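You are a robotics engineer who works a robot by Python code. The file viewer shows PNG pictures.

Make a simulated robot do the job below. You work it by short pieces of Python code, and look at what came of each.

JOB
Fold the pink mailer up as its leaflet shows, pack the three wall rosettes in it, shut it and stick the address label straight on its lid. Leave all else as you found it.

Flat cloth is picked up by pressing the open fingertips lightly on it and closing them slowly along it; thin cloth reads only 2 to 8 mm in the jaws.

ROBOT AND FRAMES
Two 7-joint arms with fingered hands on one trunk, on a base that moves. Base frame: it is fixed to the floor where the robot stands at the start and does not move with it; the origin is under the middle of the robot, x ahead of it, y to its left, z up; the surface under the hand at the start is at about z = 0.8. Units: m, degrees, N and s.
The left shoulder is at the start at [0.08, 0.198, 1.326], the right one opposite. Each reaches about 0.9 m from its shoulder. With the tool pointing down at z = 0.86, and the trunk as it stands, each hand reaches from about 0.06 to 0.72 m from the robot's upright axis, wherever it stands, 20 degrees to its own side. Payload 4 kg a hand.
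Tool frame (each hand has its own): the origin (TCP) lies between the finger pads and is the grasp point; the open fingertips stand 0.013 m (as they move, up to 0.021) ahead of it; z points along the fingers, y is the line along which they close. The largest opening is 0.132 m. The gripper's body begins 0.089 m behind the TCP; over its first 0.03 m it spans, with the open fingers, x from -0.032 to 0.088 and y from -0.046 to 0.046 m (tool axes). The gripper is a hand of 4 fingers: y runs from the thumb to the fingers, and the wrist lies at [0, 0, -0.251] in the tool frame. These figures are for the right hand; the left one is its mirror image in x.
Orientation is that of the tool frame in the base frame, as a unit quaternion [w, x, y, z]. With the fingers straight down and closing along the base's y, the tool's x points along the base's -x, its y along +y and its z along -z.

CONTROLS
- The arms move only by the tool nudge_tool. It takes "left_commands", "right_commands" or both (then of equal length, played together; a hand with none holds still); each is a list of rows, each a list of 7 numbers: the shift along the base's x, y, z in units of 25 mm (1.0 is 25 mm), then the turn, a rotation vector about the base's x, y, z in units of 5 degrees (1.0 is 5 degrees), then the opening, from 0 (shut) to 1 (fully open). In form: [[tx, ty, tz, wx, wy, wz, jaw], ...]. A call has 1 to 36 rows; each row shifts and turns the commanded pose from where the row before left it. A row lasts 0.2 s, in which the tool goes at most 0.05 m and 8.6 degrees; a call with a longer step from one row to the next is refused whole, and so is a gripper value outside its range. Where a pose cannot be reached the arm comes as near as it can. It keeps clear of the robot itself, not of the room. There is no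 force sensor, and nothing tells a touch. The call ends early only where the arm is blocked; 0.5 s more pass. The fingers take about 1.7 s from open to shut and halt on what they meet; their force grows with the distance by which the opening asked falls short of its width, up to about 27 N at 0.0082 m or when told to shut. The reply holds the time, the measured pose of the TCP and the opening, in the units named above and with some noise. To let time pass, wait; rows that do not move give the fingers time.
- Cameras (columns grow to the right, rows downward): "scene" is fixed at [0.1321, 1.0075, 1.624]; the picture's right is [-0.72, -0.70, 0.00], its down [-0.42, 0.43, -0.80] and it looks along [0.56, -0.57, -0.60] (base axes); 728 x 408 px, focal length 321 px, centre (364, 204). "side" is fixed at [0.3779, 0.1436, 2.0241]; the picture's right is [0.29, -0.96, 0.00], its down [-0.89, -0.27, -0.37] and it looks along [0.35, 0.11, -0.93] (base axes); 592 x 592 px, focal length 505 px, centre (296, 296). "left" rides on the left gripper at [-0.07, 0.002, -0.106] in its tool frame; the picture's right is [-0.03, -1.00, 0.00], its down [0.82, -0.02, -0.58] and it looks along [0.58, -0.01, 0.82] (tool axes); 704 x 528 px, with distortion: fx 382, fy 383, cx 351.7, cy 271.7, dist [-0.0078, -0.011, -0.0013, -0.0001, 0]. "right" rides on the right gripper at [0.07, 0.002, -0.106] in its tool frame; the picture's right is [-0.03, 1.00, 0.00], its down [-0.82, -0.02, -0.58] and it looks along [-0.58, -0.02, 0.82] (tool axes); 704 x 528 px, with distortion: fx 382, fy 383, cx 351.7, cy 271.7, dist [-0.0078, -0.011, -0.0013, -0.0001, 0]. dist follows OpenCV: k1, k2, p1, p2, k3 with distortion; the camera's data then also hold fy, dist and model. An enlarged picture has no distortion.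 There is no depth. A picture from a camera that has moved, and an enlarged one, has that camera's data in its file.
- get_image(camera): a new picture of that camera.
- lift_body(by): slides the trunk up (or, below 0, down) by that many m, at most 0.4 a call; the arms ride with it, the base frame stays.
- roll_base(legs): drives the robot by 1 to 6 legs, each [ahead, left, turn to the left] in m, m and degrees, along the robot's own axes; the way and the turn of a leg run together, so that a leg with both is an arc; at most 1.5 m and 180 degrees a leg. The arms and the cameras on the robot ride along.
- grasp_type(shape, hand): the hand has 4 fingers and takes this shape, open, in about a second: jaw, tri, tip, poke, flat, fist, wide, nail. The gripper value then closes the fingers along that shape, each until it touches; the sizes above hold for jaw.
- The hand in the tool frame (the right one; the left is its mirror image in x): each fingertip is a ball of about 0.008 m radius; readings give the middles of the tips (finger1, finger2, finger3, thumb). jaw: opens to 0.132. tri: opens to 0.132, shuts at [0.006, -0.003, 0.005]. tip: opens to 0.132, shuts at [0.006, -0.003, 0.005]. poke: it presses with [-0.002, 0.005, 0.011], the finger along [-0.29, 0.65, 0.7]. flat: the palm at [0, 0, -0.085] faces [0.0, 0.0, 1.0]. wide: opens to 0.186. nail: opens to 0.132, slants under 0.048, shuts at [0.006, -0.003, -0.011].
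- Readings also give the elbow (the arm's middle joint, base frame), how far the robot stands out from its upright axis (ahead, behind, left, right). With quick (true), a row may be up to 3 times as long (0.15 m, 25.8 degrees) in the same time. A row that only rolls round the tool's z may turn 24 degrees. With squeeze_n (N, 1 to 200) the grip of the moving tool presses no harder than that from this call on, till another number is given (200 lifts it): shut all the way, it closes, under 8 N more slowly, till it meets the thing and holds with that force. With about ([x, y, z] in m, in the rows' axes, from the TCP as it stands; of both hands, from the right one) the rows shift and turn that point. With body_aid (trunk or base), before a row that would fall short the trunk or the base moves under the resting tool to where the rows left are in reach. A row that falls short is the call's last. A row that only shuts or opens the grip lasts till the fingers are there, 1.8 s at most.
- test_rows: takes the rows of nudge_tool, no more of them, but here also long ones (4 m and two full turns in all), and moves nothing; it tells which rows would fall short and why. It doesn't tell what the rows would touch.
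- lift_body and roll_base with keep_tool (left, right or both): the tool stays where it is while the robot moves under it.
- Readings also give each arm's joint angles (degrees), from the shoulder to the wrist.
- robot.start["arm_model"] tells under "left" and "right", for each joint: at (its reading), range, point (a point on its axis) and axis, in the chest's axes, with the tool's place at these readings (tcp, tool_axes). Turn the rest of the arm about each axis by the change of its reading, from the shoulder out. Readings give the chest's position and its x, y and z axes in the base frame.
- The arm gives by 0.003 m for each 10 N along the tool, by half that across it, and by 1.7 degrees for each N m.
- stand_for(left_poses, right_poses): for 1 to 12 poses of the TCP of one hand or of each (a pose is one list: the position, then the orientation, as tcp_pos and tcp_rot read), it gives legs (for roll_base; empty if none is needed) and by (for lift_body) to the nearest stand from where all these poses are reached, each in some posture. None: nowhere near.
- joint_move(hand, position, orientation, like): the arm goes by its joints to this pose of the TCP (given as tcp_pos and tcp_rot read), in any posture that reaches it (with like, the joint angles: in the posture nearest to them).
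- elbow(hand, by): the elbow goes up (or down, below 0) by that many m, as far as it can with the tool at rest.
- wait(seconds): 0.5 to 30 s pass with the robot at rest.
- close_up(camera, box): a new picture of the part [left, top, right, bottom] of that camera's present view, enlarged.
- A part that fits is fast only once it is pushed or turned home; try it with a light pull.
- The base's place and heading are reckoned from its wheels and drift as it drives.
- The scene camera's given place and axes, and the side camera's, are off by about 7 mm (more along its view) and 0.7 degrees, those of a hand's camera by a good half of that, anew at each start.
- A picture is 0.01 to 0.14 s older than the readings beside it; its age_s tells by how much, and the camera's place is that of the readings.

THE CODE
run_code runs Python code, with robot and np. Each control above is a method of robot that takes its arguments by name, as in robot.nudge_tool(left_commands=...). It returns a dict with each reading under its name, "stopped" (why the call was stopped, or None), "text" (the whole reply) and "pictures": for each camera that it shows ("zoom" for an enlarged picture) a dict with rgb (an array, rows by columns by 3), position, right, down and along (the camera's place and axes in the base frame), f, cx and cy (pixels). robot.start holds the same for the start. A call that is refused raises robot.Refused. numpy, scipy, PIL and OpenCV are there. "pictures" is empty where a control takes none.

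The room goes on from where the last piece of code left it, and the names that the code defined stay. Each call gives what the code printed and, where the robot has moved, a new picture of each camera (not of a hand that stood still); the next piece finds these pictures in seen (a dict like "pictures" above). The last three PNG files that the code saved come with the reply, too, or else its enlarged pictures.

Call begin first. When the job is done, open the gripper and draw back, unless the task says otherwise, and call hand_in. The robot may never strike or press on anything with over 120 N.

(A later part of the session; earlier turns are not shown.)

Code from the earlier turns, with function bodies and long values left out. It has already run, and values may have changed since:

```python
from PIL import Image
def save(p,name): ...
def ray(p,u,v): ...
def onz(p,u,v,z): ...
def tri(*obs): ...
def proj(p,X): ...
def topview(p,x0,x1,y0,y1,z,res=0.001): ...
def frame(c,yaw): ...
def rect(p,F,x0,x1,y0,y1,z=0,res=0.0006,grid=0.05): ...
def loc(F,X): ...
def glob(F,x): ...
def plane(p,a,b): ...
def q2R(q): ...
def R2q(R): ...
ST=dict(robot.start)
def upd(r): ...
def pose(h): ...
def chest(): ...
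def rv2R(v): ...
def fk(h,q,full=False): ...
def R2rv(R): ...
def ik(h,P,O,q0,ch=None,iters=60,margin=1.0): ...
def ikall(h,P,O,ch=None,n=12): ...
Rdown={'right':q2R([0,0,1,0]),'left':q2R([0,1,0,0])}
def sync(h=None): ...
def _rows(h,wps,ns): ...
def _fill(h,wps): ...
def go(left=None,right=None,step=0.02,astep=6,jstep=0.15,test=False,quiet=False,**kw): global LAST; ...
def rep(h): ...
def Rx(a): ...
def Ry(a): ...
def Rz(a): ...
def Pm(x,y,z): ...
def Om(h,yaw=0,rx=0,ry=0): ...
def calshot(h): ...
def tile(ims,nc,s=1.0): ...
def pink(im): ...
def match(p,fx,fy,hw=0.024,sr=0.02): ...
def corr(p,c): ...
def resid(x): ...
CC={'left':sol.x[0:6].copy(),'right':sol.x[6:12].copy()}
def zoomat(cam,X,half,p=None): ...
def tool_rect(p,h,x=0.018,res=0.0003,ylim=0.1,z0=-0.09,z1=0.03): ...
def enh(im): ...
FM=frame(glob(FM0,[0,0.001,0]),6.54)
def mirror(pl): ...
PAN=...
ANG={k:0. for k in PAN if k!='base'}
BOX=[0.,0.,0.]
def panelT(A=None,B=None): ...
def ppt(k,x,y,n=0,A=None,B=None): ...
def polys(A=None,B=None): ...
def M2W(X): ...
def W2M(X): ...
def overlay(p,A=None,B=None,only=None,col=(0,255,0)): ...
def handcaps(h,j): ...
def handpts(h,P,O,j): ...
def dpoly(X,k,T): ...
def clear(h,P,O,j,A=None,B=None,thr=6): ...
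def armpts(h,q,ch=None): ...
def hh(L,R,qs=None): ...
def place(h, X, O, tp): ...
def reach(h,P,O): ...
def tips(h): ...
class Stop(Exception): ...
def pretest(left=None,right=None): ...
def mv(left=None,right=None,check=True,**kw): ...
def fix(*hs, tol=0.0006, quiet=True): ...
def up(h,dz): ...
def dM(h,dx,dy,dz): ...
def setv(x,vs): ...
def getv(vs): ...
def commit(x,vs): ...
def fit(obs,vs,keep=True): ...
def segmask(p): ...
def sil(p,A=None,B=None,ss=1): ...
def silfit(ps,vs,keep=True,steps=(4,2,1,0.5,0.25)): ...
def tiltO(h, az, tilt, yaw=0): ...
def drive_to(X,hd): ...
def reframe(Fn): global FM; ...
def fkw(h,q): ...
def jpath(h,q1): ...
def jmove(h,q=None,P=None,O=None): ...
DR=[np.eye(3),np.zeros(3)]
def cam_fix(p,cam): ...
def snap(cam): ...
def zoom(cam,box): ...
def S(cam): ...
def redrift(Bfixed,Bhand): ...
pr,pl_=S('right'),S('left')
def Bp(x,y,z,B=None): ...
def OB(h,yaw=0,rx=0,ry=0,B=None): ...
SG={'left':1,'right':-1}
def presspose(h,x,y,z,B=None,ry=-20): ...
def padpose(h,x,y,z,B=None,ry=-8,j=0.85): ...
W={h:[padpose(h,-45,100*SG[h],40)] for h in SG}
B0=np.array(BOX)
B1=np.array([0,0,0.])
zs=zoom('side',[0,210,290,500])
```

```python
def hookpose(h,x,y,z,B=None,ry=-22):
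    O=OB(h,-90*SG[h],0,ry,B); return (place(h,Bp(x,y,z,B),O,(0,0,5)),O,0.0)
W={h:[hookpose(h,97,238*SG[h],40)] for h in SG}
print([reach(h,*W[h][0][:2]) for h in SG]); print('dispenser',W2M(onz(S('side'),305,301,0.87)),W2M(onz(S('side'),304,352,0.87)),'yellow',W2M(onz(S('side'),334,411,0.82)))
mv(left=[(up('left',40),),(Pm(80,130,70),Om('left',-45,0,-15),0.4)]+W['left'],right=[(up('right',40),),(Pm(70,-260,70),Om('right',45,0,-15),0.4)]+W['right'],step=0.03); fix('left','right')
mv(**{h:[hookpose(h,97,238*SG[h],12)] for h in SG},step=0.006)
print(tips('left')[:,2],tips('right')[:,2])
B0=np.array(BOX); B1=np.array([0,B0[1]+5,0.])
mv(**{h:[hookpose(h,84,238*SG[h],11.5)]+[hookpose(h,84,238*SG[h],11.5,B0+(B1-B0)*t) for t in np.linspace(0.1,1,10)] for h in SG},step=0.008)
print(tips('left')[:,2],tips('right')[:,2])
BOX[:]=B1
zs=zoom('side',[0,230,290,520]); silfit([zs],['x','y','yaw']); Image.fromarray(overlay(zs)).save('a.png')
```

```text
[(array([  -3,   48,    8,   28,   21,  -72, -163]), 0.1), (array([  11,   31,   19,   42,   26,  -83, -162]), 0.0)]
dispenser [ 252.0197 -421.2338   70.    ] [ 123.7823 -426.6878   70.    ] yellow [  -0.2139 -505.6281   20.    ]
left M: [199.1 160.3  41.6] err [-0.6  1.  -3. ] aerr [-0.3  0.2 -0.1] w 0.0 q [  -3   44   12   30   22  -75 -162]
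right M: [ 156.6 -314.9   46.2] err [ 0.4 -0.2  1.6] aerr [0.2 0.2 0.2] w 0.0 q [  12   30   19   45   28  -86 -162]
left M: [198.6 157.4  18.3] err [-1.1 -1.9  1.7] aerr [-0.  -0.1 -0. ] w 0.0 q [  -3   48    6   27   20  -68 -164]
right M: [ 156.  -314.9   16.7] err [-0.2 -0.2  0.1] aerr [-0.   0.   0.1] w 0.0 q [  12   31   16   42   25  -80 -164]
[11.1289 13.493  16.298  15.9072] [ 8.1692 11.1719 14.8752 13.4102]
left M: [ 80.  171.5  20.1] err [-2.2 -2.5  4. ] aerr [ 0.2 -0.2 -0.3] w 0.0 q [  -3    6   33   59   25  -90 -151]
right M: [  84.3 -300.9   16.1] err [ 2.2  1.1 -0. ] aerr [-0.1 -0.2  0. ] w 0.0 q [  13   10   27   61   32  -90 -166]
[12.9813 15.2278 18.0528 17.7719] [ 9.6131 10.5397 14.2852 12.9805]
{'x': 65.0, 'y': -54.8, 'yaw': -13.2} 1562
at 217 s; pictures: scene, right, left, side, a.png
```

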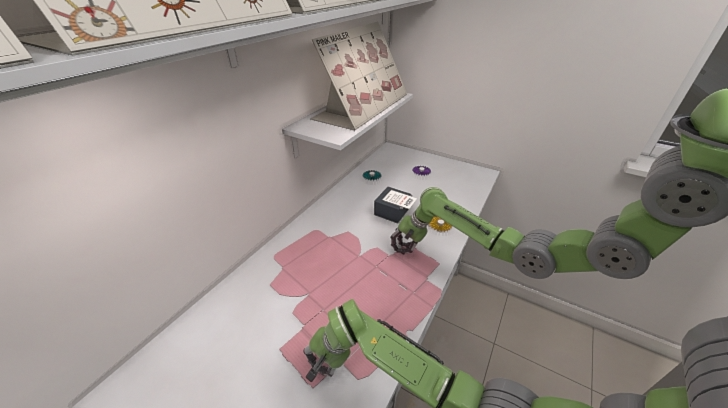

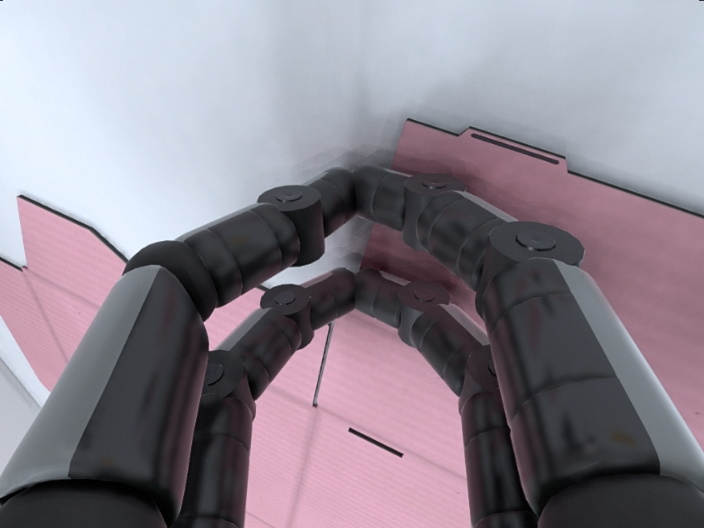

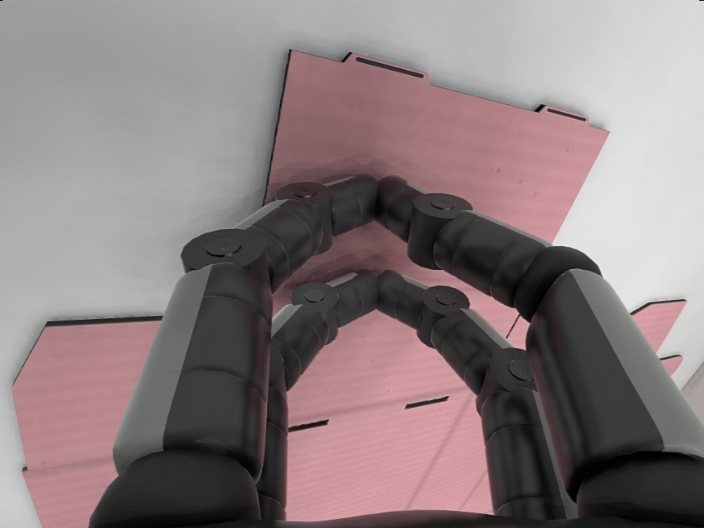

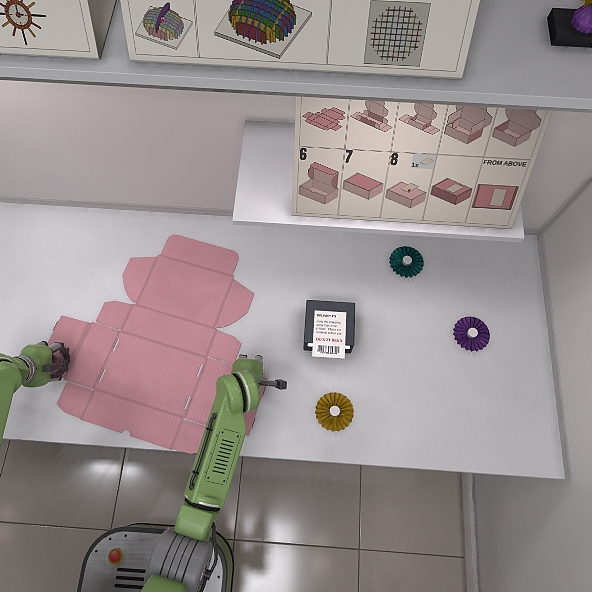

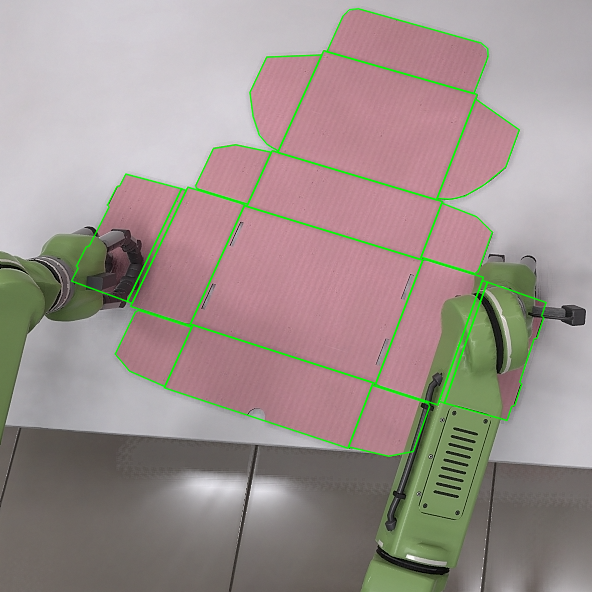

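```python
def hookpose(h,x,y,z,B=None,ry=-18):
    O=OB(h,0,0,ry,B); return (place(h,Bp(x,y,z,B),O,(-18*SG[h],0,5)),O,0.25)
W={h:[hookpose(h,95,236*SG[h],35)] for h in SG}
print([reach(h,*W[h][0][:2]) for h in SG])
mv(left=[(up('left',40),),(Pm(130,150,60),Om('left',-45,0,-18),0.25)]+W['left'],right=[(up('right',40),),(Pm(100,-300,60),Om('right',45,0,-18),0.25)]+W['right'],step=0.03); fix('left','right')
mv(**{h:[hookpose(h,95,236*SG[h],7)] for h in SG},step=0.006)
print(tips('left')[:,2],tips('right')[:,2])
B0=np.array(BOX); B1=np.array([0,B0[1],0.])
mv(**{h:[hookpose(h,80,236*SG[h],7)]+[hookpose(h,80,236*SG[h],7,B0+(B1-B0)*t) for t in np.linspace(0.1,1,10)] for h in SG},step=0.008)
print(tips('left')[:,2],tips('right')[:,2])
BOX[:]=B1
zs=zoom('side',[0,230,290,520]); silfit([zs],['x','y','yaw']); Image.fromarray(overlay(zs)).save('a.png')
```

```text
[(array([ -3,  77, -17,   9,  20, -59, -87]), 21.6), (array([ 10,  21,  31,  45,  27, -93, -59]), 0.0)]
left hand would fall short: row 3 (row 3: the arm is stretched; short by 0.02 m and 7.0 degrees; the last pose is in reach with the trunk moved by -0.1 m; with body_aid the robot looks for a place from which the rows are in reach)
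left fingertips at the last pose, as now bent (base frame): [[0.631, 0.78, 0.838], [0.665, 0.781, 0.85], [0.665, 0.79, 0.85], [0.631, 0.789, 0.839]]
right fingertips at the last pose, as now bent (base frame): [[0.626, 0.32, 0.835], [0.66, 0.32, 0.847], [0.66, 0.311, 0.847], [0.626, 0.311, 0.835]]
Traceback (most recent call last):
  File "code33", line 6, in <module>
    mv(left=[(up('left',40),),(Pm(130,150,60),Om('left',-45,0,-18),0.25)]+W['left'],right=[(up('right',40),),(Pm(100,-300,60),Om('right',45,0,-18),0.25)]+W['right'],step=0.03); fix('left','right')
    ~~^^^^^^^^^^^^^^^^^^^^^^^^^^^^^^^^^^^^^^^^^^^^^^^^^^^^^^^^^^^^^^^^^^^^^^^^^^^^^^^^^^^^^^^^^^^^^^^^^^^^^^^^^^^^^^^^^^^^^^^^^^^^^^^^^^^^^^^^^^^^^^^^^^^^^^^^^^^^^^^^^^^^^^^^^
  File "code19", line 15, in mv
    if not ok: print(t); raise Stop('unreachable')
                         ^^^^^^^^^^^^^^^^^^^^^^^^^
Stop: unreachable
at 217 s; pictures: scene, side
```

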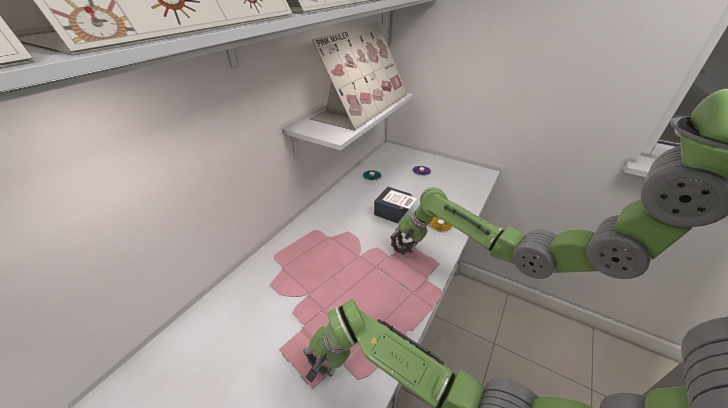

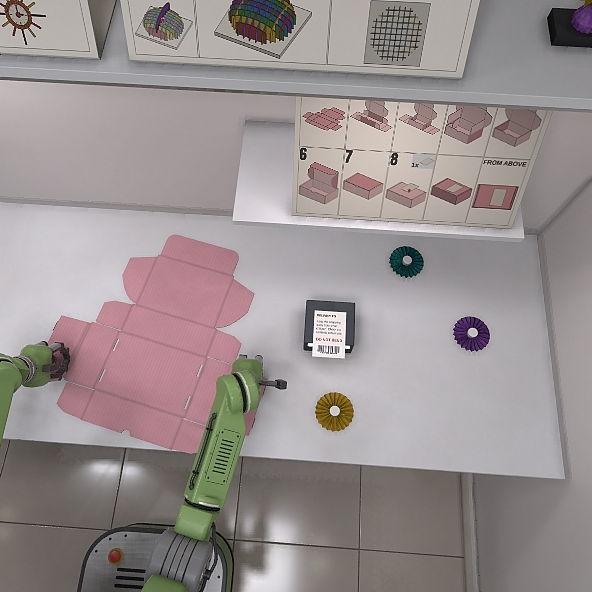

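```python
mv(left=[(up('left',50),)],right=[(up('right',50),)])
print(ST['chest position'])
r=upd(robot.lift_body(by=-0.07,keep_tool='both')); upd(robot.wait(seconds=1)); sync(); print(ST['chest position']); rep('left'); rep('right')
W={h:[hookpose(h,95,236*SG[h],35)] for h in SG}
mv(left=[(Pm(130,150,60),Om('left',-45,0,-18),0.25)]+W['left'],right=[(Pm(100,-300,60),Om('right',45,0,-18),0.25)]+W['right'],step=0.03); fix('left','right')
mv(**{h:[hookpose(h,95,236*SG[h],7)] for h in SG},step=0.006)
print(tips('left')[:,2],tips('right')[:,2])
B0=np.array(BOX); B1=np.array([0,B0[1],0.])
mv(**{h:[hookpose(h,80,236*SG[h],7)]+[hookpose(h,80,236*SG[h],7,B0+(B1-B0)*t) for t in np.linspace(0.1,1,10)] for h in SG},step=0.008)
print(tips('left')[:,2],tips('right')[:,2])
BOX[:]=B1
zs=zoom('side',[0,230,290,520]); silfit([zs],['x','y','yaw']); Image.fromarray(overlay(zs)).save('a.png')
```

```text
left M: [ 80.1 171.1  69. ] err [-2.1 -2.9  2.9] aerr [ 0.2 -0.2 -0.3] w 0.0 q [  -3    4   39   62   29 -100 -147]
right M: [  82.8 -302.6   66.3] err [ 0.7 -0.6  0.2] aerr [-0.1 -0.3 -0.1] w 0.0 q [  13    8   33   64   36 -100 -161]
[-0.0749, 0.4688, 1.3224]
[-0.0766, 0.4685, 1.2586]
left M: [ 80.1 170.7  69.4] err [0. 0. 0.] aerr [0. 0. 0.] w 0.0 q [  -3    6   42   67   36 -114 -140]
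right M: [  83.7 -302.2   66. ] err [0. 0. 0.] aerr [0. 0. 0.] w 0.0 q [  13   10   37   68   42 -114 -154]
left M: [228.5 149.9  44.5] err [ 1.9  0.1 -0.8] aerr [-0.3 -0.   0.1] w 0.0319 q [ -3  69  -2  15  25 -76 -81]
right M: [ 116.8 -309.8   46.9] err [-1.9 -0.1  1.6] aerr [ 0.1  0.  -0.3] w 0.0312 q [  10   18   41   47   33 -107  -53]
left hand would fall short: row 1 (row 1: the arm is stretched; short by 0.018 m and 0.0 degrees; the last pose is in reach with the trunk moved by -0.05 m; with body_aid the robot looks for a place from which the rows are in reach)
left fingertips at the last pose, as now bent (base frame): [[0.63, 0.764, 0.807], [0.665, 0.764, 0.817], [0.665, 0.812, 0.819], [0.631, 0.812, 0.807]]
right fingertips at the last pose, as now bent (base frame): [[0.627, 0.342, 0.805], [0.661, 0.34, 0.818], [0.661, 0.292, 0.817], [0.627, 0.293, 0.805]]
Traceback (most recent call last):
  File "code34", line 7, in <module>
    mv(**{h:[hookpose(h,95,236*SG[h],7)] for h in SG},step=0.006)
    ~~^^^^^^^^^^^^^^^^^^^^^^^^^^^^^^^^^^^^^^^^^^^^^^^^^^^^^^^^^^^
  File "code19", line 15, in mv
    if not ok: print(t); raise Stop('unreachable')
                         ^^^^^^^^^^^^^^^^^^^^^^^^^
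Stop: unreachable
at 227 s; pictures: scene, right, left, side
```

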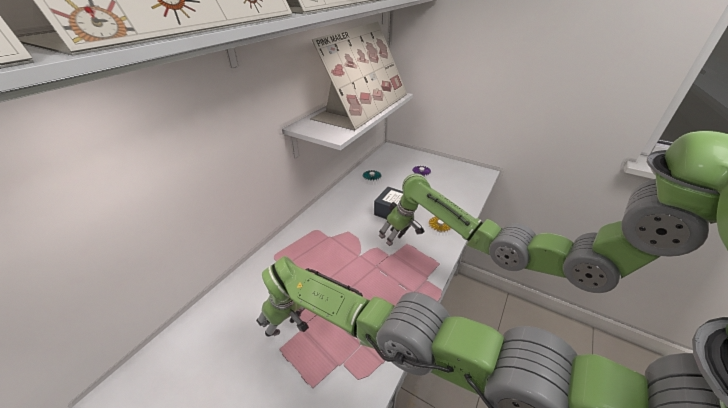

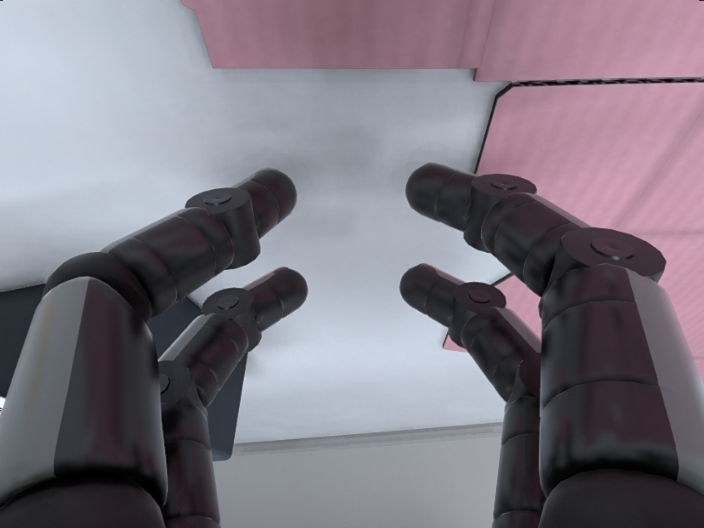

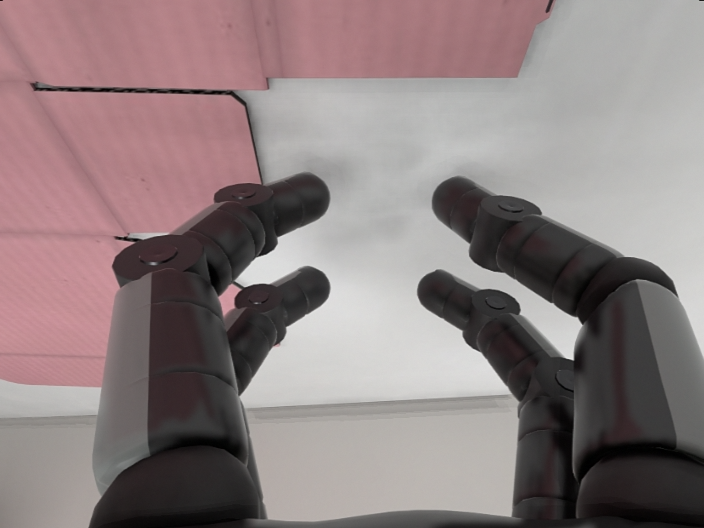

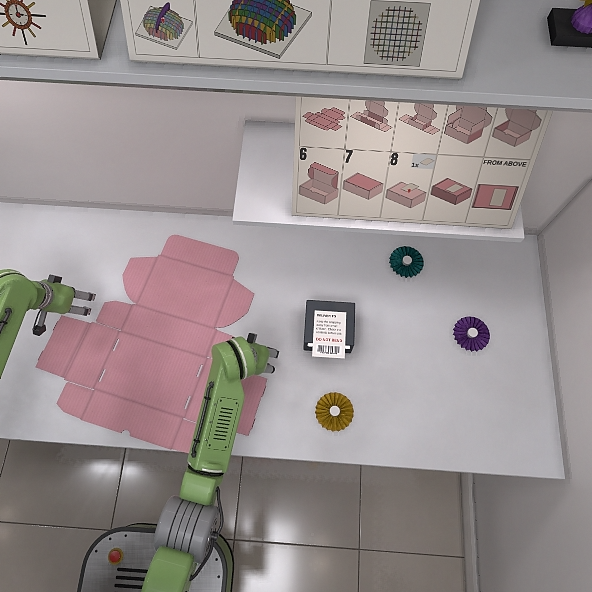

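```python
mv(**{h:[hookpose(h,92,236*SG[h],25,ry=-28)] for h in SG},step=0.01); fix('left','right')
mv(**{h:[hookpose(h,92,236*SG[h],7,ry=-28)] for h in SG},step=0.006)
print(tips('left')[:,2],tips('right')[:,2])
B0=np.array(BOX); B1=np.array([0,B0[1],0.])
mv(**{h:[hookpose(h,80,236*SG[h],7,ry=-28)]+[hookpose(h,80,236*SG[h],7,B0+(B1-B0)*t,ry=-28+10*t) for t in np.linspace(0.1,1,10)] for h in SG},step=0.008)
print(tips('left')[:,2],tips('right')[:,2])
BOX[:]=B1
zs=zoom('side',[0,230,290,520]); silfit([zs],['x','y','yaw']); Image.fromarray(overlay(zs)).save('a.png')
```

```text
left M: [220.7 151.4  39.8] err [-0.9  0.5  1.9] aerr [ 0.2 -0.2  0.1] w 0.0319 q [ -2  42  12  44  29 -82 -79]
right M: [ 113.4 -308.5   37.9] err [-0.4  0.1  0. ] aerr [ 0.2 -0.2  0.3] w 0.0312 q [ 10   7  41  59  27 -95 -58]
left M: [220.9 150.1  22.6] err [-0.8 -0.8  2.7] aerr [-0.2  0.   0.2] w 0.0325 q [ -2  44   9  40  28 -78 -80]
right M: [ 115.4 -307.1   23.4] err [1.5 1.5 3.5] aerr [ 0.2 -0.2 -0.4] w 0.0315 q [ 10   8  39  58  25 -91 -59]
[ 9.5829 25.2586 26.4932  9.3559] [10.7789 27.3182 28.0463  9.9939]
left M: [ 94.5 179.9  20.8] err [-1.1 -1.4  3.5] aerr [-0.  -0.3 -0.1] w 0.032 q [  -2   15   30   63   35 -109  -54]
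right M: [  98.  -291.2   20.8] err [ 2.4 -0.4  3.5] aerr [ 0.1  0.1 -0.3] w 0.033 q [  11   13   41   51   36 -104  -67]
[ 9.9953 20.2469 21.6964  8.7912] [ 9.9588 21.3644 22.1243 10.0352]
{'x': 4.5, 'y': -57.8, 'yaw': 0.2} 1559
at 236 s; pictures: scene, right, left, side, a.png
```

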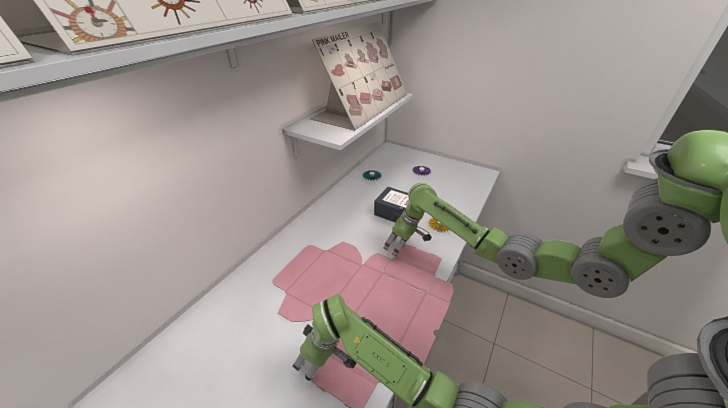

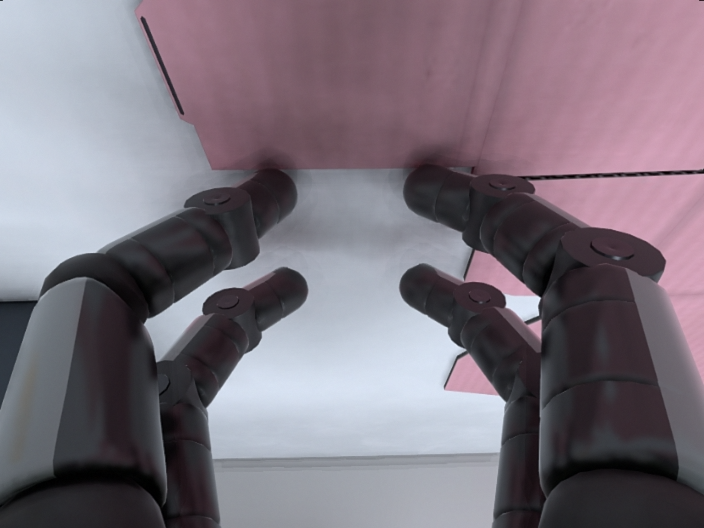

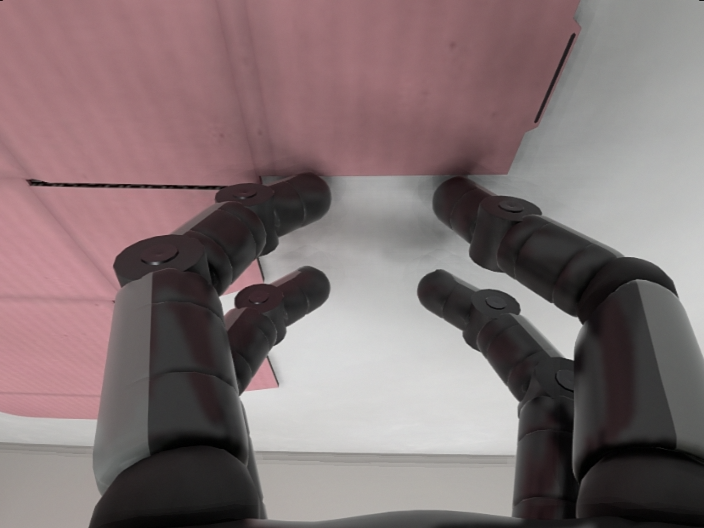

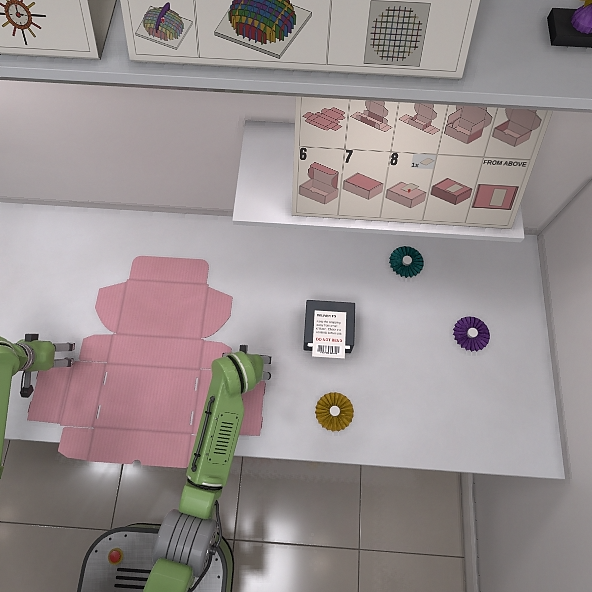

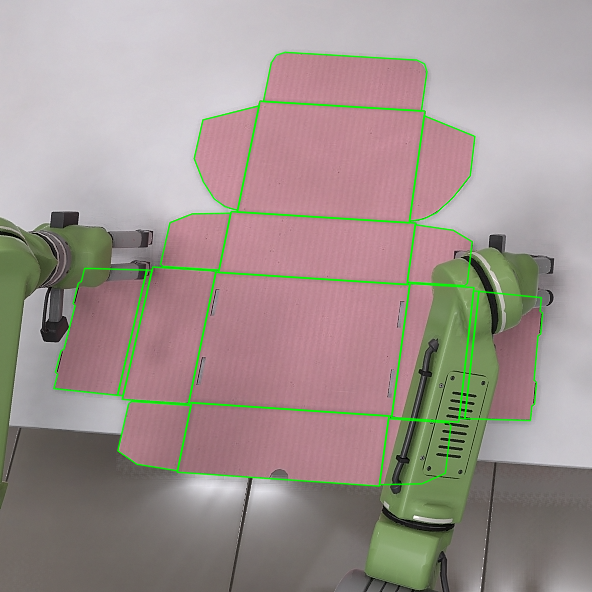

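```python
def frontpush(h,th,y=40,r=58,j=0.6,n=-9.5):
    tilt=np.interp(th,[0,60,120],[-60,-40,-10]); O=OB(h,-90*SG[h],0,tilt)
    X=ppt('F',-77-r,y,n,{'F':th}); return (place(h,X,O,(0,8+66*j,5)),O,j)
def holdpose(h,x,y,z,yaw=0,rx=0,ry=0,j=0.0):
    O=OB(h,yaw,rx,ry); return (place(h,Bp(x,y,z),O,(0,0,5)),O,j)
HR=holdpose('right',20,-70,9,90)
for th in(-10,0,20,40,60,90,110,130):
    w=frontpush('left',th); print(th,reach('left',*w[:2]),clear('left',*w,{'F':max(th,0)}),hh(w,HR),clear('right',*HR,{'F':th}))
pre=frontpush('left',-14); pre=(pre[0]+FM[1]@[-0.05,0,0],pre[1],pre[2])
print(pretest(left=[(up('left',60),),(Pm(-100,60,120),Om('left',-45,0,-35),0.6),(pre[0]+[0,0,0.06],pre[1]),pre]+[frontpush('left',t) for t in range(-14,131,12)]))
```

```text
-10 (array([-55, -26,  21, 104, -29, -78, -96]), 0.2) {'F': ('mid++', 2.1), 'table': ('tip-+', -26.3)} (83.0, 'tip+-', 'prox-+') {'base': ('tip++', -1.8), 'table': ('tip++', 0.8)}
0 (array([-56, -27,  22, 105, -28, -80, -96]), 0.2) {'F': ('mid++', -5.0), 'table': ('tip-+', -16.4)} (85.5, 'tip+-', 'prox-+') {'base': ('tip++', -1.8), 'table': ('tip++', 0.8)}
20 (array([ -52,  -25,   27,  108,  -15,  -88, -104]), 0.0) {'F': ('tip++', -0.4), 'table': ('tip++', 4.0)} (80.0, 'tip+-', 'prox-+') {'base': ('tip++', -1.8), 'table': ('tip++', 0.8)}
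40 (array([ -47,  -22,   31,  107,   -3,  -98, -109]), 0.0) {'F': ('tip-+', -0.0)} (69.3, 'tip+-', 'palm') {'base': ('tip++', -1.8), 'table': ('tip++', 0.8)}
60 (array([ -42,  -17,   35,  103,    9, -108, -111]), 0.0) {'F': ('tip++', -0.0)} (58.3, 'tip+-', 'palm') {'base': ('tip++', -1.8), 'table': ('tip++', 0.8)}
90 (array([ -33,   -4,   39,   89,   32, -127, -107]), 0.1) {'F': ('tip-+', 0.0)} (51.0, 'mid+-', 'palm') {'base': ('tip++', -1.8), 'table': ('tip++', 0.8)}
110 (array([ -28,    6,   38,   75,   44, -136, -104]), 0.1) {'F': ('tip++', -0.0)} (47.8, 'palm', 'wrist') {'base': ('tip++', -1.8), 'table': ('tip++', 0.8)}
130 (array([ -26,   14,   35,   67,   47, -136, -105]), 0.1) {'F': ('tip++', 0.0)} (40.6, 'palm', 'wrist') {'base': ('tip++', -1.8), 'F': ('prox-+', 1.2), 'table': ('tip++', 0.8)}
(True, 'every row is in reach\nleft fingertips at the last pose, as now bent (base frame): [[0.439, 0.589, 0.855], [0.447, 0.554, 0.854], [0.493, 0.564, 0.863], [0.486, 0.599, 0.862]]')
at 236 s; pictures: scene, side
```

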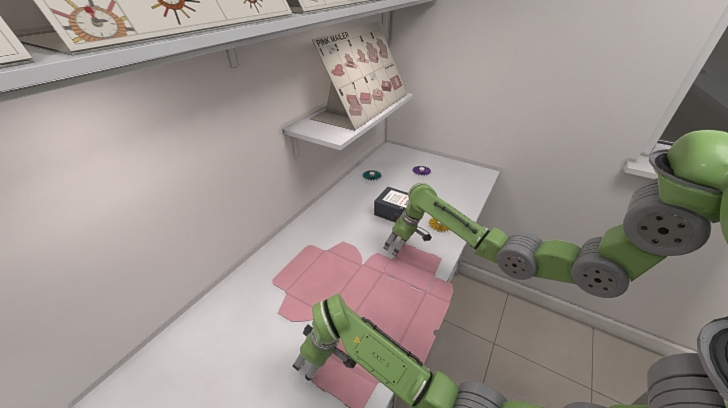

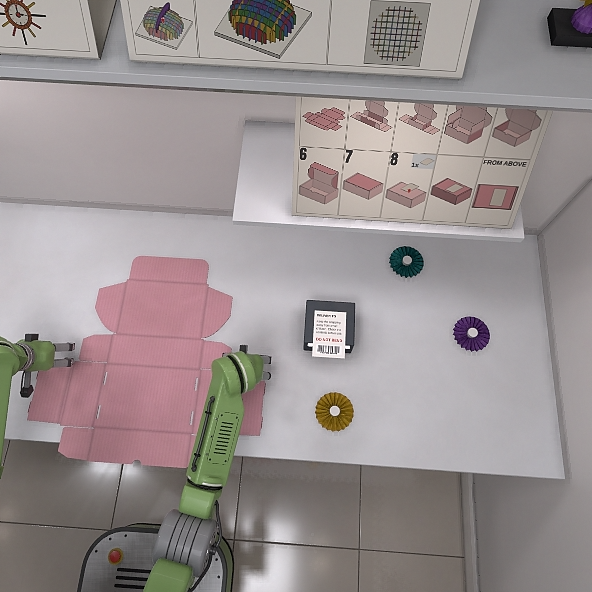

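```python
HR=lambda z:holdpose('right',15,-75,z,0,j=0.7)
fp=lambda t:frontpush('left',t,y=55,r=62)
print([ (hh(fp(t),HR(9))[0],clear('right',*HR(9),{'F':t})) for t in (90,125)])
pre=fp(-14); pre=(pre[0]+FM[1]@[-0.04,0,0],pre[1],pre[2])
mv(left=[(dM('left',8,0,10),),(up('left',60),),(Pm(-100,60,120),Om('left',-45,0,-35),0.6),(pre[0]+[0,0,0.06],pre[1])],right=[(dM('right',8,0,10),),(up('right',60),),HR(60),HR(25)],step=0.03); fix('left','right')
mv(left=[pre],right=[HR(8)],step=0.01)
mv(left=[fp(-14)],step=0.01); print(tips('left'),tips('right'))
mv(left=[fp(t) for t in range(-10,31,5)],step=0.006)
```

```text
[(50.5, {'base': ('tip++', -1.8), 'oR': ('tip+-', -1.8), 'table': ('tip++', 0.8)}), (39.8, {'base': ('tip++', -1.8), 'oR': ('tip+-', -1.8), 'table': ('tip++', 0.8)})]
left M: [-152.1   -2.    79.6] err [-1.   1.1 -1.2] aerr [0.1 0.2 0.1] w 0.0785 q [-63 -34  27 115 -24 -93 -93]
right M: [  21.  -132.3   31.3] err [1.3 0.4 1.3] aerr [-0.4  0.2 -0.2] w 0.0882 q [  -8    8   56   40   47 -131  -34]
left M: [-150.9   -5.4   20.3] err [ 0.2 -2.4 -0.5] aerr [0.1 0.  0.2] w 0.0785 q [-63 -32  22 108 -30 -84 -87]
right M: [  19.3 -131.3   15.8] err [-0.4  1.4  2.8] aerr [ 0.2 -0.4 -0.1] w 0.0883 q [  -8    8   54   41   46 -128  -36]
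left M: [-113.2   -5.3   18.6] err [-2.1 -2.2 -2.2] aerr [0.1 0.2 0.2] w 0.0785 q [-55 -28  22 105 -29 -77 -96]
[[-132.4308   13.3752  -24.14  ]
 [-131.0429  -23.5169  -24.7392]
 [ -84.9477  -22.9222   56.6137]
 [ -84.7359   12.78     56.171 ]] [[   2.128   -77.4612   11.0731]
 [  37.534   -77.1091   10.209 ]
 [  37.6747 -186.4123   10.5286]
 [   0.4744 -186.0614   10.3845]]
left M: [-105.4   -5.2   63.4] err [-1.  -2.2 -0.4] aerr [-0.  -0.1 -0.1] w 0.0817 q [ -49  -28   32  109   -9  -92 -107]
at 247 s; pictures: scene, right, left, side
```

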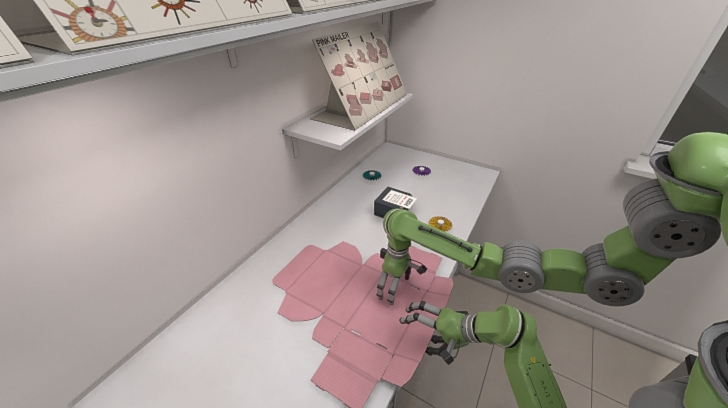

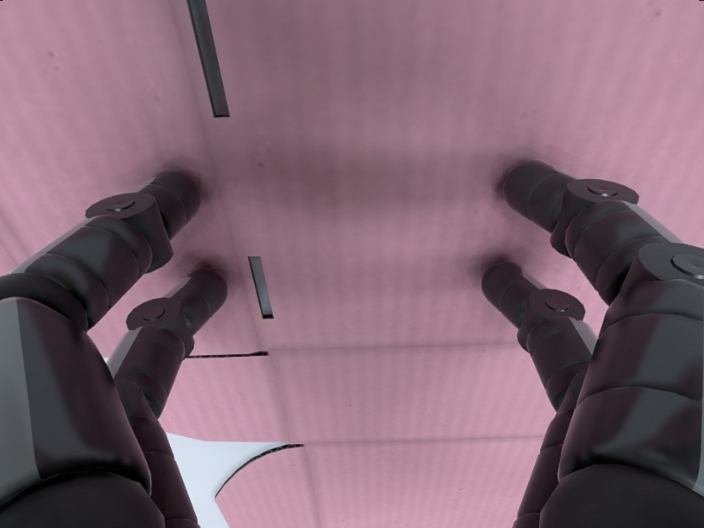

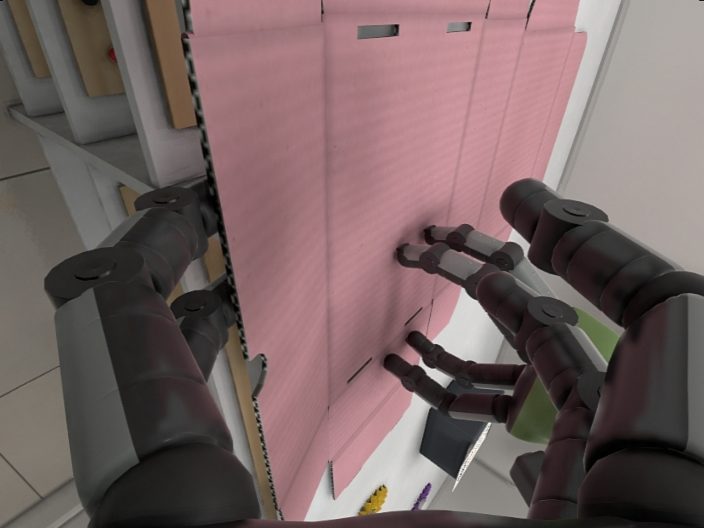

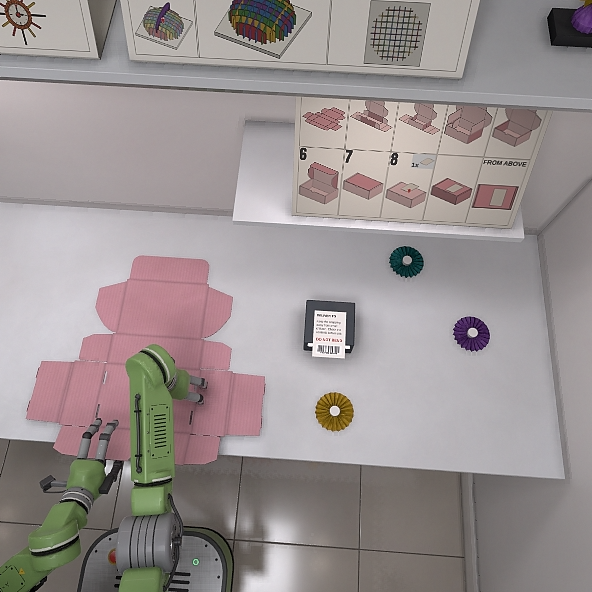

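```python
mv(left=[fp(t) for t in range(35,91,5)],step=0.006)
p90=snap('left'); ANG['F']=90
mv(left=[fp(t) for t in range(85,29,-5)],step=0.008); robot.wait(seconds=1)
p=snap('left'); ANG['F']=60
sz=zoom('scene',[270,230,470,408])
tile([overlay(p90,{'F':90}),overlay(p,{'F':60}),overlay(sz,{'F':60})],3).save('a.png')
```

```text
left M: [-41.9  -5.2  88.3] err [-0.8 -2.3  0.4] aerr [0.2 0.  0. ] w 0.0785 q [ -32   -8   47   86   33 -128 -108]
left M: [-104.6   -4.8   63.6] err [-0.2 -1.8 -0.2] aerr [-0.   0.3  0. ] w 0.0793 q [ -49  -28   33  109   -8  -94 -107]
at 255 s; pictures: scene, side
```

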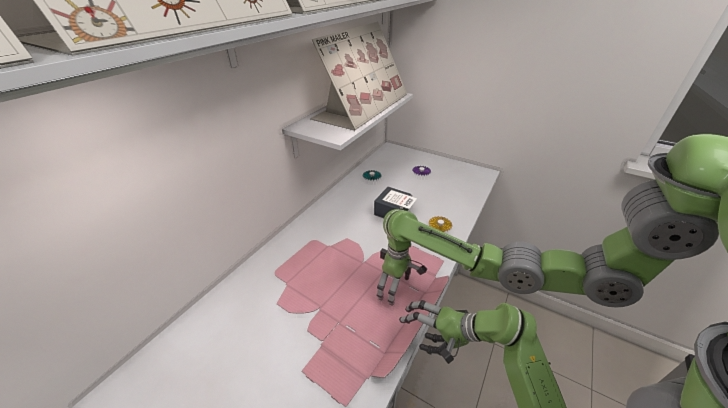

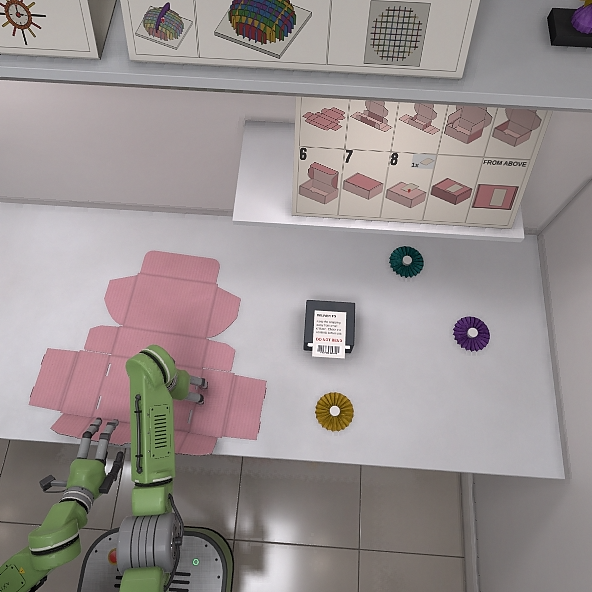

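```python
zs=zoom('side',[0,220,290,510]); silfit([zs],['x','y','yaw','F']); silfit([zs,p,sz],['x','y','yaw','F'])
tile([overlay(zs),overlay(p)],2).save('a.png'); tile([overlay(sz),overlay(p90,{'F':75})],2).save('b.png')
```

```text
{'x': 16.5, 'y': -57.2, 'yaw': -4.6, 'F': 46.5} 1923
{'x': 17.2, 'y': -58.2, 'yaw': -4.6, 'F': 46.0} 19762
at 255 s; pictures: a.png, b.png
```

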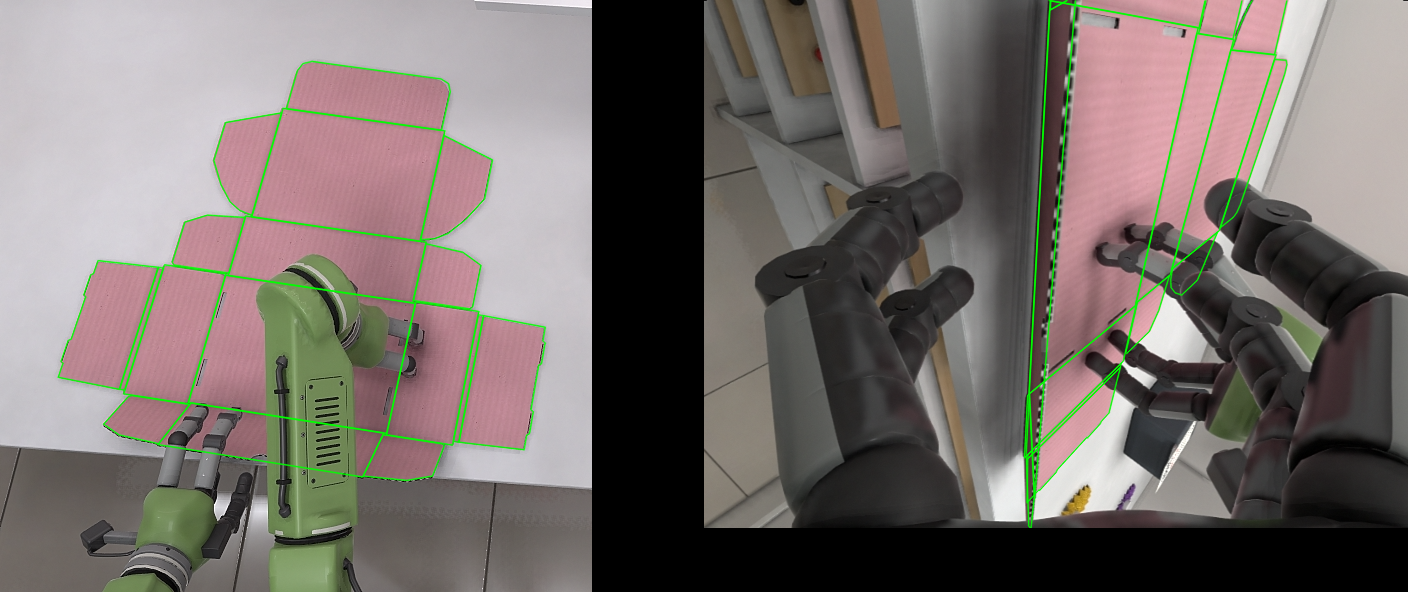

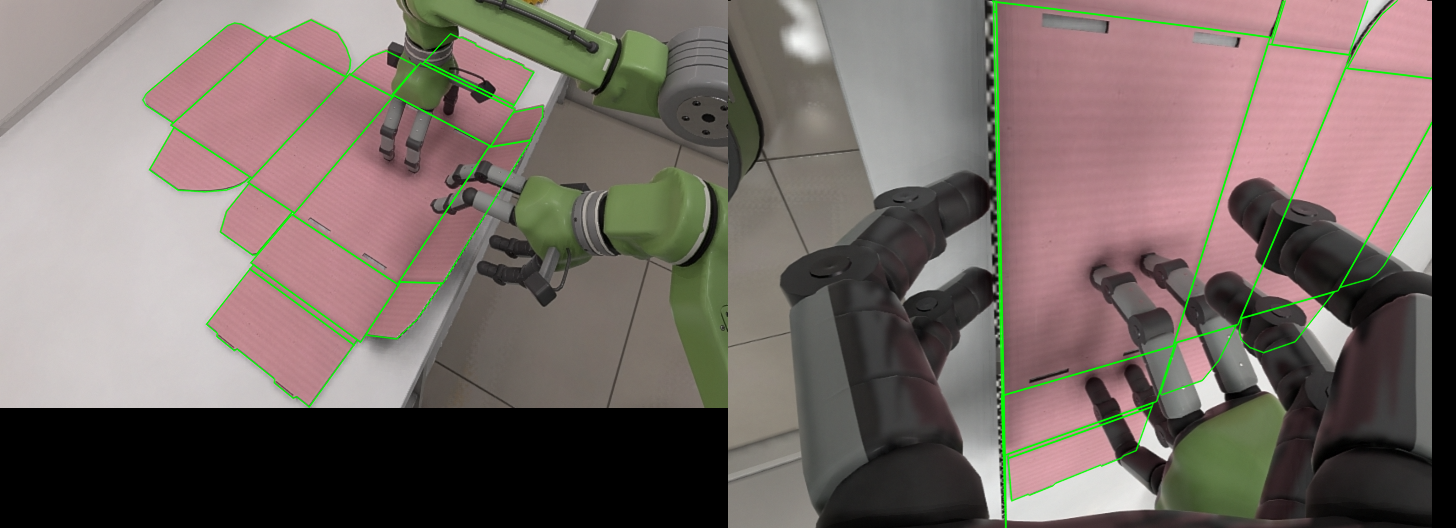

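```python
def handOn(h,k,x,y,psi,dl,j,s=1,n=None,A=None,B=None,center=False):
    R,t=panelT(A,B)[k]; ps,d=np.radians(psi),np.radians(dl)
    z=np.array([np.cos(d)*np.cos(ps),np.cos(d)*np.sin(ps),-np.sin(d)]); yv=s*np.array([-np.sin(d)*np.cos(ps),-np.sin(d)*np.sin(ps),-np.cos(d)])
    O=FM[1]@R@np.c_[np.cross(yv,z),yv,z]
    if center: return (place(h,R@np.array([x,y,n or 0])+t,O,(0,0,5)),O,j)
    return (place(h,R@np.array([x,y,-9.5 if n is None else n])+t,O,(0,s*(8+66*j),5)),O,j)
def chestat(dx=0,dy=0,dz=0):
    c,Rc=chest(); return (c+FM[1]@np.array([dx,dy,dz])/1000,Rc)
def armclear(h,q,A=None,B=None,ch=None,thr=10):
    X,r=armpts(h,q,ch); T=panelT(A,B); out={}
    for k in PAN:
        d=(dpoly(X,k,T)-r).min()
        if d<thr: out[k]=round(float(d))
    d=np.where(X[:,0]>-112,X[:,2],np.hypot(X[:,0]+112,np.maximum(X[:,2],0)))-r
    if d.min()<thr+15: out['table']=round(float(d.min()))
    return out
def evalpath(h,items,ch=None,q0=None,other=None,thr=4):
    q=ST[h+'_joint angles'] if q0 is None else q0; qs=[]
    for lab,w,A in items:
        q,e=ik(h,w[0],w[1],q,ch,iters=100); qs.append(q)
        print(lab,np.round(q).astype(int).tolist(),'E%.0f'%(e*1000) if e>1e-3 else 'ok',clear(h,*w,A,thr=thr),armclear(h,q,A,ch=ch) or '',('' if other is None else (hh(w,other) if h=='left' else hh(other,w))))
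    return qs
def wingpush(th):
    psi=np.interp(th,[10,40,80,125],[-45,-65,-100,-125]); dl=np.interp(th,[10,40,80],[32,15,5])
    y=np.interp(th,[10,40],[148,135]); 
    return handOn('left','wL',212,y,psi,dl,0.35,A={'B':th})
ch=chestat(60,-50,0)
evalpath('left',[(t,wingpush(t),{'B':t}) for t in(10,20,30,45,60,80,100,125)],ch)
evalpath('right',[('pinch',handOn('right','F',-77-55,20,0,0,0.3,center=True),{})],ch)
def scoopO(h,az,tilt,yaw): return FM[1]@Rz(BOX[2]+az)@Ry(-tilt)@Rz(yaw)@Rdown[h]
for az,tilt,yaw,j in((30,50,0,0.7),(45,50,0,0.7),(30,55,90,0.0),(60,55,0,0.6)):
    O=scoopO('right',az,tilt,yaw); w=(place('right',Bp(-15,-20,11),O,(18 if yaw==0 else 0,0,5)),O,j)
    evalpath('right',[((az,tilt,yaw),w,{'B':122,'lid':10})],ch,other=wingpush(122),thr=15)
```

```text
10 [1, 36, -20, 111, 63, -107, -171] E188 {'wL': ('mid++', -3.3), 'table': ('mid++', 2.9)}  
20 [6, 37, -20, 120, 82, -119, -171] E238 {'wL': ('mid++', -1.1)}  
30 [12, 39, -20, 124, 105, -134, -171] E282 {'wL': ('tip++', -0.0)}  
45 [20, 43, -20, 116, 151, -163, -171] E307 {'wL': ('tip-+', -0.0)}  
60 [18, 43, -20, 127, 157, -163, -171] E326 {'wL': ('tip-+', -0.0)}  
80 [16, 44, -20, 144, 163, -163, -171] E361 {'wL': ('tip-+', -0.0)}  
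100 [16, 43, -20, 146, 163, -163, -171] E397 {'wL': ('tip++', -0.0)}  
125 [15, 39, -20, 146, 158, -163, -171] E494 {'wL': ('tip-+', -0.0)}  
pinch [-59, -36, 49, 96, -5, -106, -88] ok {}  
(30, 50, 0) [-21, -35, 42, 97, 21, -63, -77] ok {'base': ('tip++', 0.2), 'F': ('cam', -13.8), 'B': ('tip--', 8.8), 'lid': ('mid--', 11.2), 'eFR': ('cam', 13.5), 'table': ('tip++', 2.8)}  (81.3, 'tip--', 'mid-+')
(45, 50, 0) [-11, -33, 42, 95, 45, -71, -102] ok {'base': ('tip++', 0.2), 'F': ('cam', -8.4), 'B': ('mid--', 1.9), 'lid': ('prox--', 1.8), 'eFR': ('cam', -7.0), 'table': ('tip++', 2.8)}  (88.3, 'tip--', 'tip-+')
(30, 55, 90) [-21, -28, 21, 110, 19, -55, -171] ok {'base': ('tip++', -6.4), 'F': ('palm', -12.0), 'eFR': ('palm', 9.3), 'table': ('tip++', -3.8)}  (118.5, 'tip--', 'prox--')
(60, 55, 0) [-2, -28, 41, 89, 68, -81, -124] ok {'base': ('tip++', 0.2), 'F': ('cam', 7.4), 'B': ('mid--', -1.0), 'lid': ('prox--', -4.1), 'eFR': ('cam', 1.8), 'oR': ('cam', 12.6), 'wR': ('palm', 5.6), 'table': ('tip++', 2.8)}  (98.1, 'tip--', 'tip-+')
at 255 s; pictures: none, as the robot has not moved
```

```python
def wingpush(th):
    psi=np.interp(th,[10,40,80,125],[-45,-65,-100,-125]); dl=np.interp(th,[10,40,80],[32,15,5])
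    y=np.interp(th,[10,40],[148,135]); 
    return handOn('left','wL',212,y,psi,dl,0.35,s=-1,A={'B':th})
evalpath('left',[(t,wingpush(t),{'B':t}) for t in(10,20,30,45,60,80,100,125)],ch,q0=[0,10,30,50,60,-90,0])
def mincl(h,w,A,skip=()):
    X,r,nm=handpts(h,*w); T=panelT(A); nm=np.array(nm); m=1e9
    for k in PAN:
        d=dpoly(X,k,T)-r
        if k in skip: d=d[~np.char.startswith(nm,'tip')]+4
        m=min(m,d.min())
    return m
res_=[]
for az in(-30,0,20,40,60):
  for tilt in(25,35,45,55):
    for yaw in(0,180,-90,90):
      for x in(-10,-25,-40):
        j=0.7 if yaw in(0,180) else 0.0
        O=scoopO('right',az,tilt,yaw); sx={0:18,180:-18}.get(yaw,0); sy={90:8,-90:-8}.get(yaw,0)
        w=(place('right',Bp(x,40,11),O,(sx,sy,5)),O,j)
        res_.append((round(mincl('right',w,{'B':122,'lid':10},('base',)),1),az,tilt,yaw,x,w))
res_.sort(key=lambda r:-r[0])
for r in res_[:14]:
    q,e=ik('right',r[5][0],r[5][1],[-20,-20,40,90,20,-80,{0:-60,180:120,90:-150,-90:30}[r[3]]],ch); print(r[:5],q.round(),round(e*1000),clear('right',*r[5],{'B':122,'lid':10},thr=15))
```

```text
10 [9, 24, 16, 50, 80, -69, -64] ok {'wL': ('mid--', -3.3), 'table': ('mid--', 2.9)}  
20 [12, 26, 11, 49, 98, -74, -84] ok {'wL': ('mid--', -1.1)}  
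30 [14, 32, 5, 43, 115, -85, -100] ok {'wL': ('tip--', -0.0)}  
45 [16, 53, -9, 21, 130, -108, -121] ok {'wL': ('tip+-', -0.0)}  
60 [17, 60, -12, 19, 130, -124, -130] E3 {'wL': ('tip+-', -0.0)}  
80 [18, 42, 2, 45, 133, -141, -122] ok {'wL': ('tip+-', -0.0)}  
100 [20, 22, 11, 72, 129, -141, -128] ok {'wL': ('tip--', -0.0)}  
125 [23, 1, 11, 99, 112, -126, -159] ok {'wL': ('tip+-', -0.0)}  
(np.float64(14.0), 0, 45, 0, -40) [-48. -20.  41.  87.  -7. -94. -11.] 0 {'base': ('tip++', 0.2), 'F': ('cam', 14.0), 'table': ('tip++', 2.8)}
(np.float64(10.5), 0, 35, 0, -40) [ -43.  -17.   45.   82.    7. -104.  -13.] 0 {'base': ('tip++', 0.2), 'F': ('cam', 11.0), 'tuck': ('wrist', 10.5), 'table': ('tip++', 2.8)}
(np.float64(8.6), -30, 45, -90, -10) [ -50.   -0.   37.   65.   -6. -117.  117.] 0 {'base': ('tip+-', 0.2), 'F': ('prox--', 13.3), 'lid': ('palm', 10.7), 'table': ('tip+-', 2.8)}
(np.float64(8.6), -30, 45, 90, -10) [ -50.   -0.   37.   65.   -6. -117.  -63.] 0 {'base': ('tip++', 0.2), 'F': ('prox++', 13.3), 'lid': ('palm', 10.7), 'table': ('tip++', 2.8)}
(np.float64(8.6), 0, 45, -90, -10) [-45. -17.  39.  84.  -7. -91.  76.] 0 {'base': ('tip+-', 0.2), 'F': ('palm', 13.7), 'table': ('tip+-', 2.8)}
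(np.float64(8.6), 0, 45, 90, -10) [ -45.  -17.   39.   84.   -7.  -91. -104.] 0 {'base': ('tip++', 0.2), 'F': ('palm', 13.7), 'table': ('tip++', 2.8)}
(np.float64(8.6), 20, 45, -90, -10) [-36. -23.  38.  92.   5. -77.  44.] 0 {'base': ('tip+-', 0.2), 'F': ('prox+-', 12.6), 'lid': ('prox-+', 14.0), 'table': ('tip+-', 2.8)}
(np.float64(8.6), 20, 45, 90, -10) [ -36.  -23.   38.   92.    5.  -77. -136.] 0 {'base': ('tip++', 0.2), 'F': ('prox-+', 12.6), 'lid': ('prox+-', 14.0), 'table': ('tip++', 2.8)}
(np.float64(8.4), 0, 35, -90, -25) [ -42.  -16.   44.   81.    7. -102.   76.] 0 {'base': ('tip+-', 0.2), 'F': ('prox+-', 12.4), 'lid': ('palm', 14.4), 'tuck': ('wrist', 8.4), 'table': ('tip+-', 2.8)}
(np.float64(8.4), 0, 35, 90, -25) [ -42.  -16.   44.   81.    7. -102. -104.] 0 {'base': ('tip++', 0.2), 'F': ('prox++', 12.4), 'lid': ('palm', 14.4), 'tuck': ('wrist', 8.4), 'table': ('tip++', 2.8)}
(np.float64(8.1), 0, 55, 0, -25) [-50. -20.  35.  88. -21. -84.  -8.] 0 {'base': ('tip++', 0.2), 'F': ('palm', 8.1), 'table': ('tip++', 2.8)}
(np.float64(6.6), 20, 45, 0, -40) [-40. -26.  40.  95.   4. -79. -42.] 0 {'base': ('tip++', 0.2), 'F': ('cam', 6.6), 'table': ('tip++', 2.8)}
(np.float64(5.6), 20, 35, 0, -40) [-37. -21.  44.  89.  16. -94. -41.] 0 {'base': ('tip++', 0.2), 'F': ('cam', 6.1), 'tuck': ('wrist', 5.6), 'table': ('tip++', 2.8)}
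(np.float64(5.3), 40, 45, -90, -10) [-25. -24.  38.  93.  28. -74.  10.] 0 {'base': ('tip+-', 0.2), 'lid': ('palm', 5.3), 'tuck': ('wrist', 6.9), 'table': ('tip+-', 2.8)}
at 255 s; pictures: none, as the robot has not moved
```

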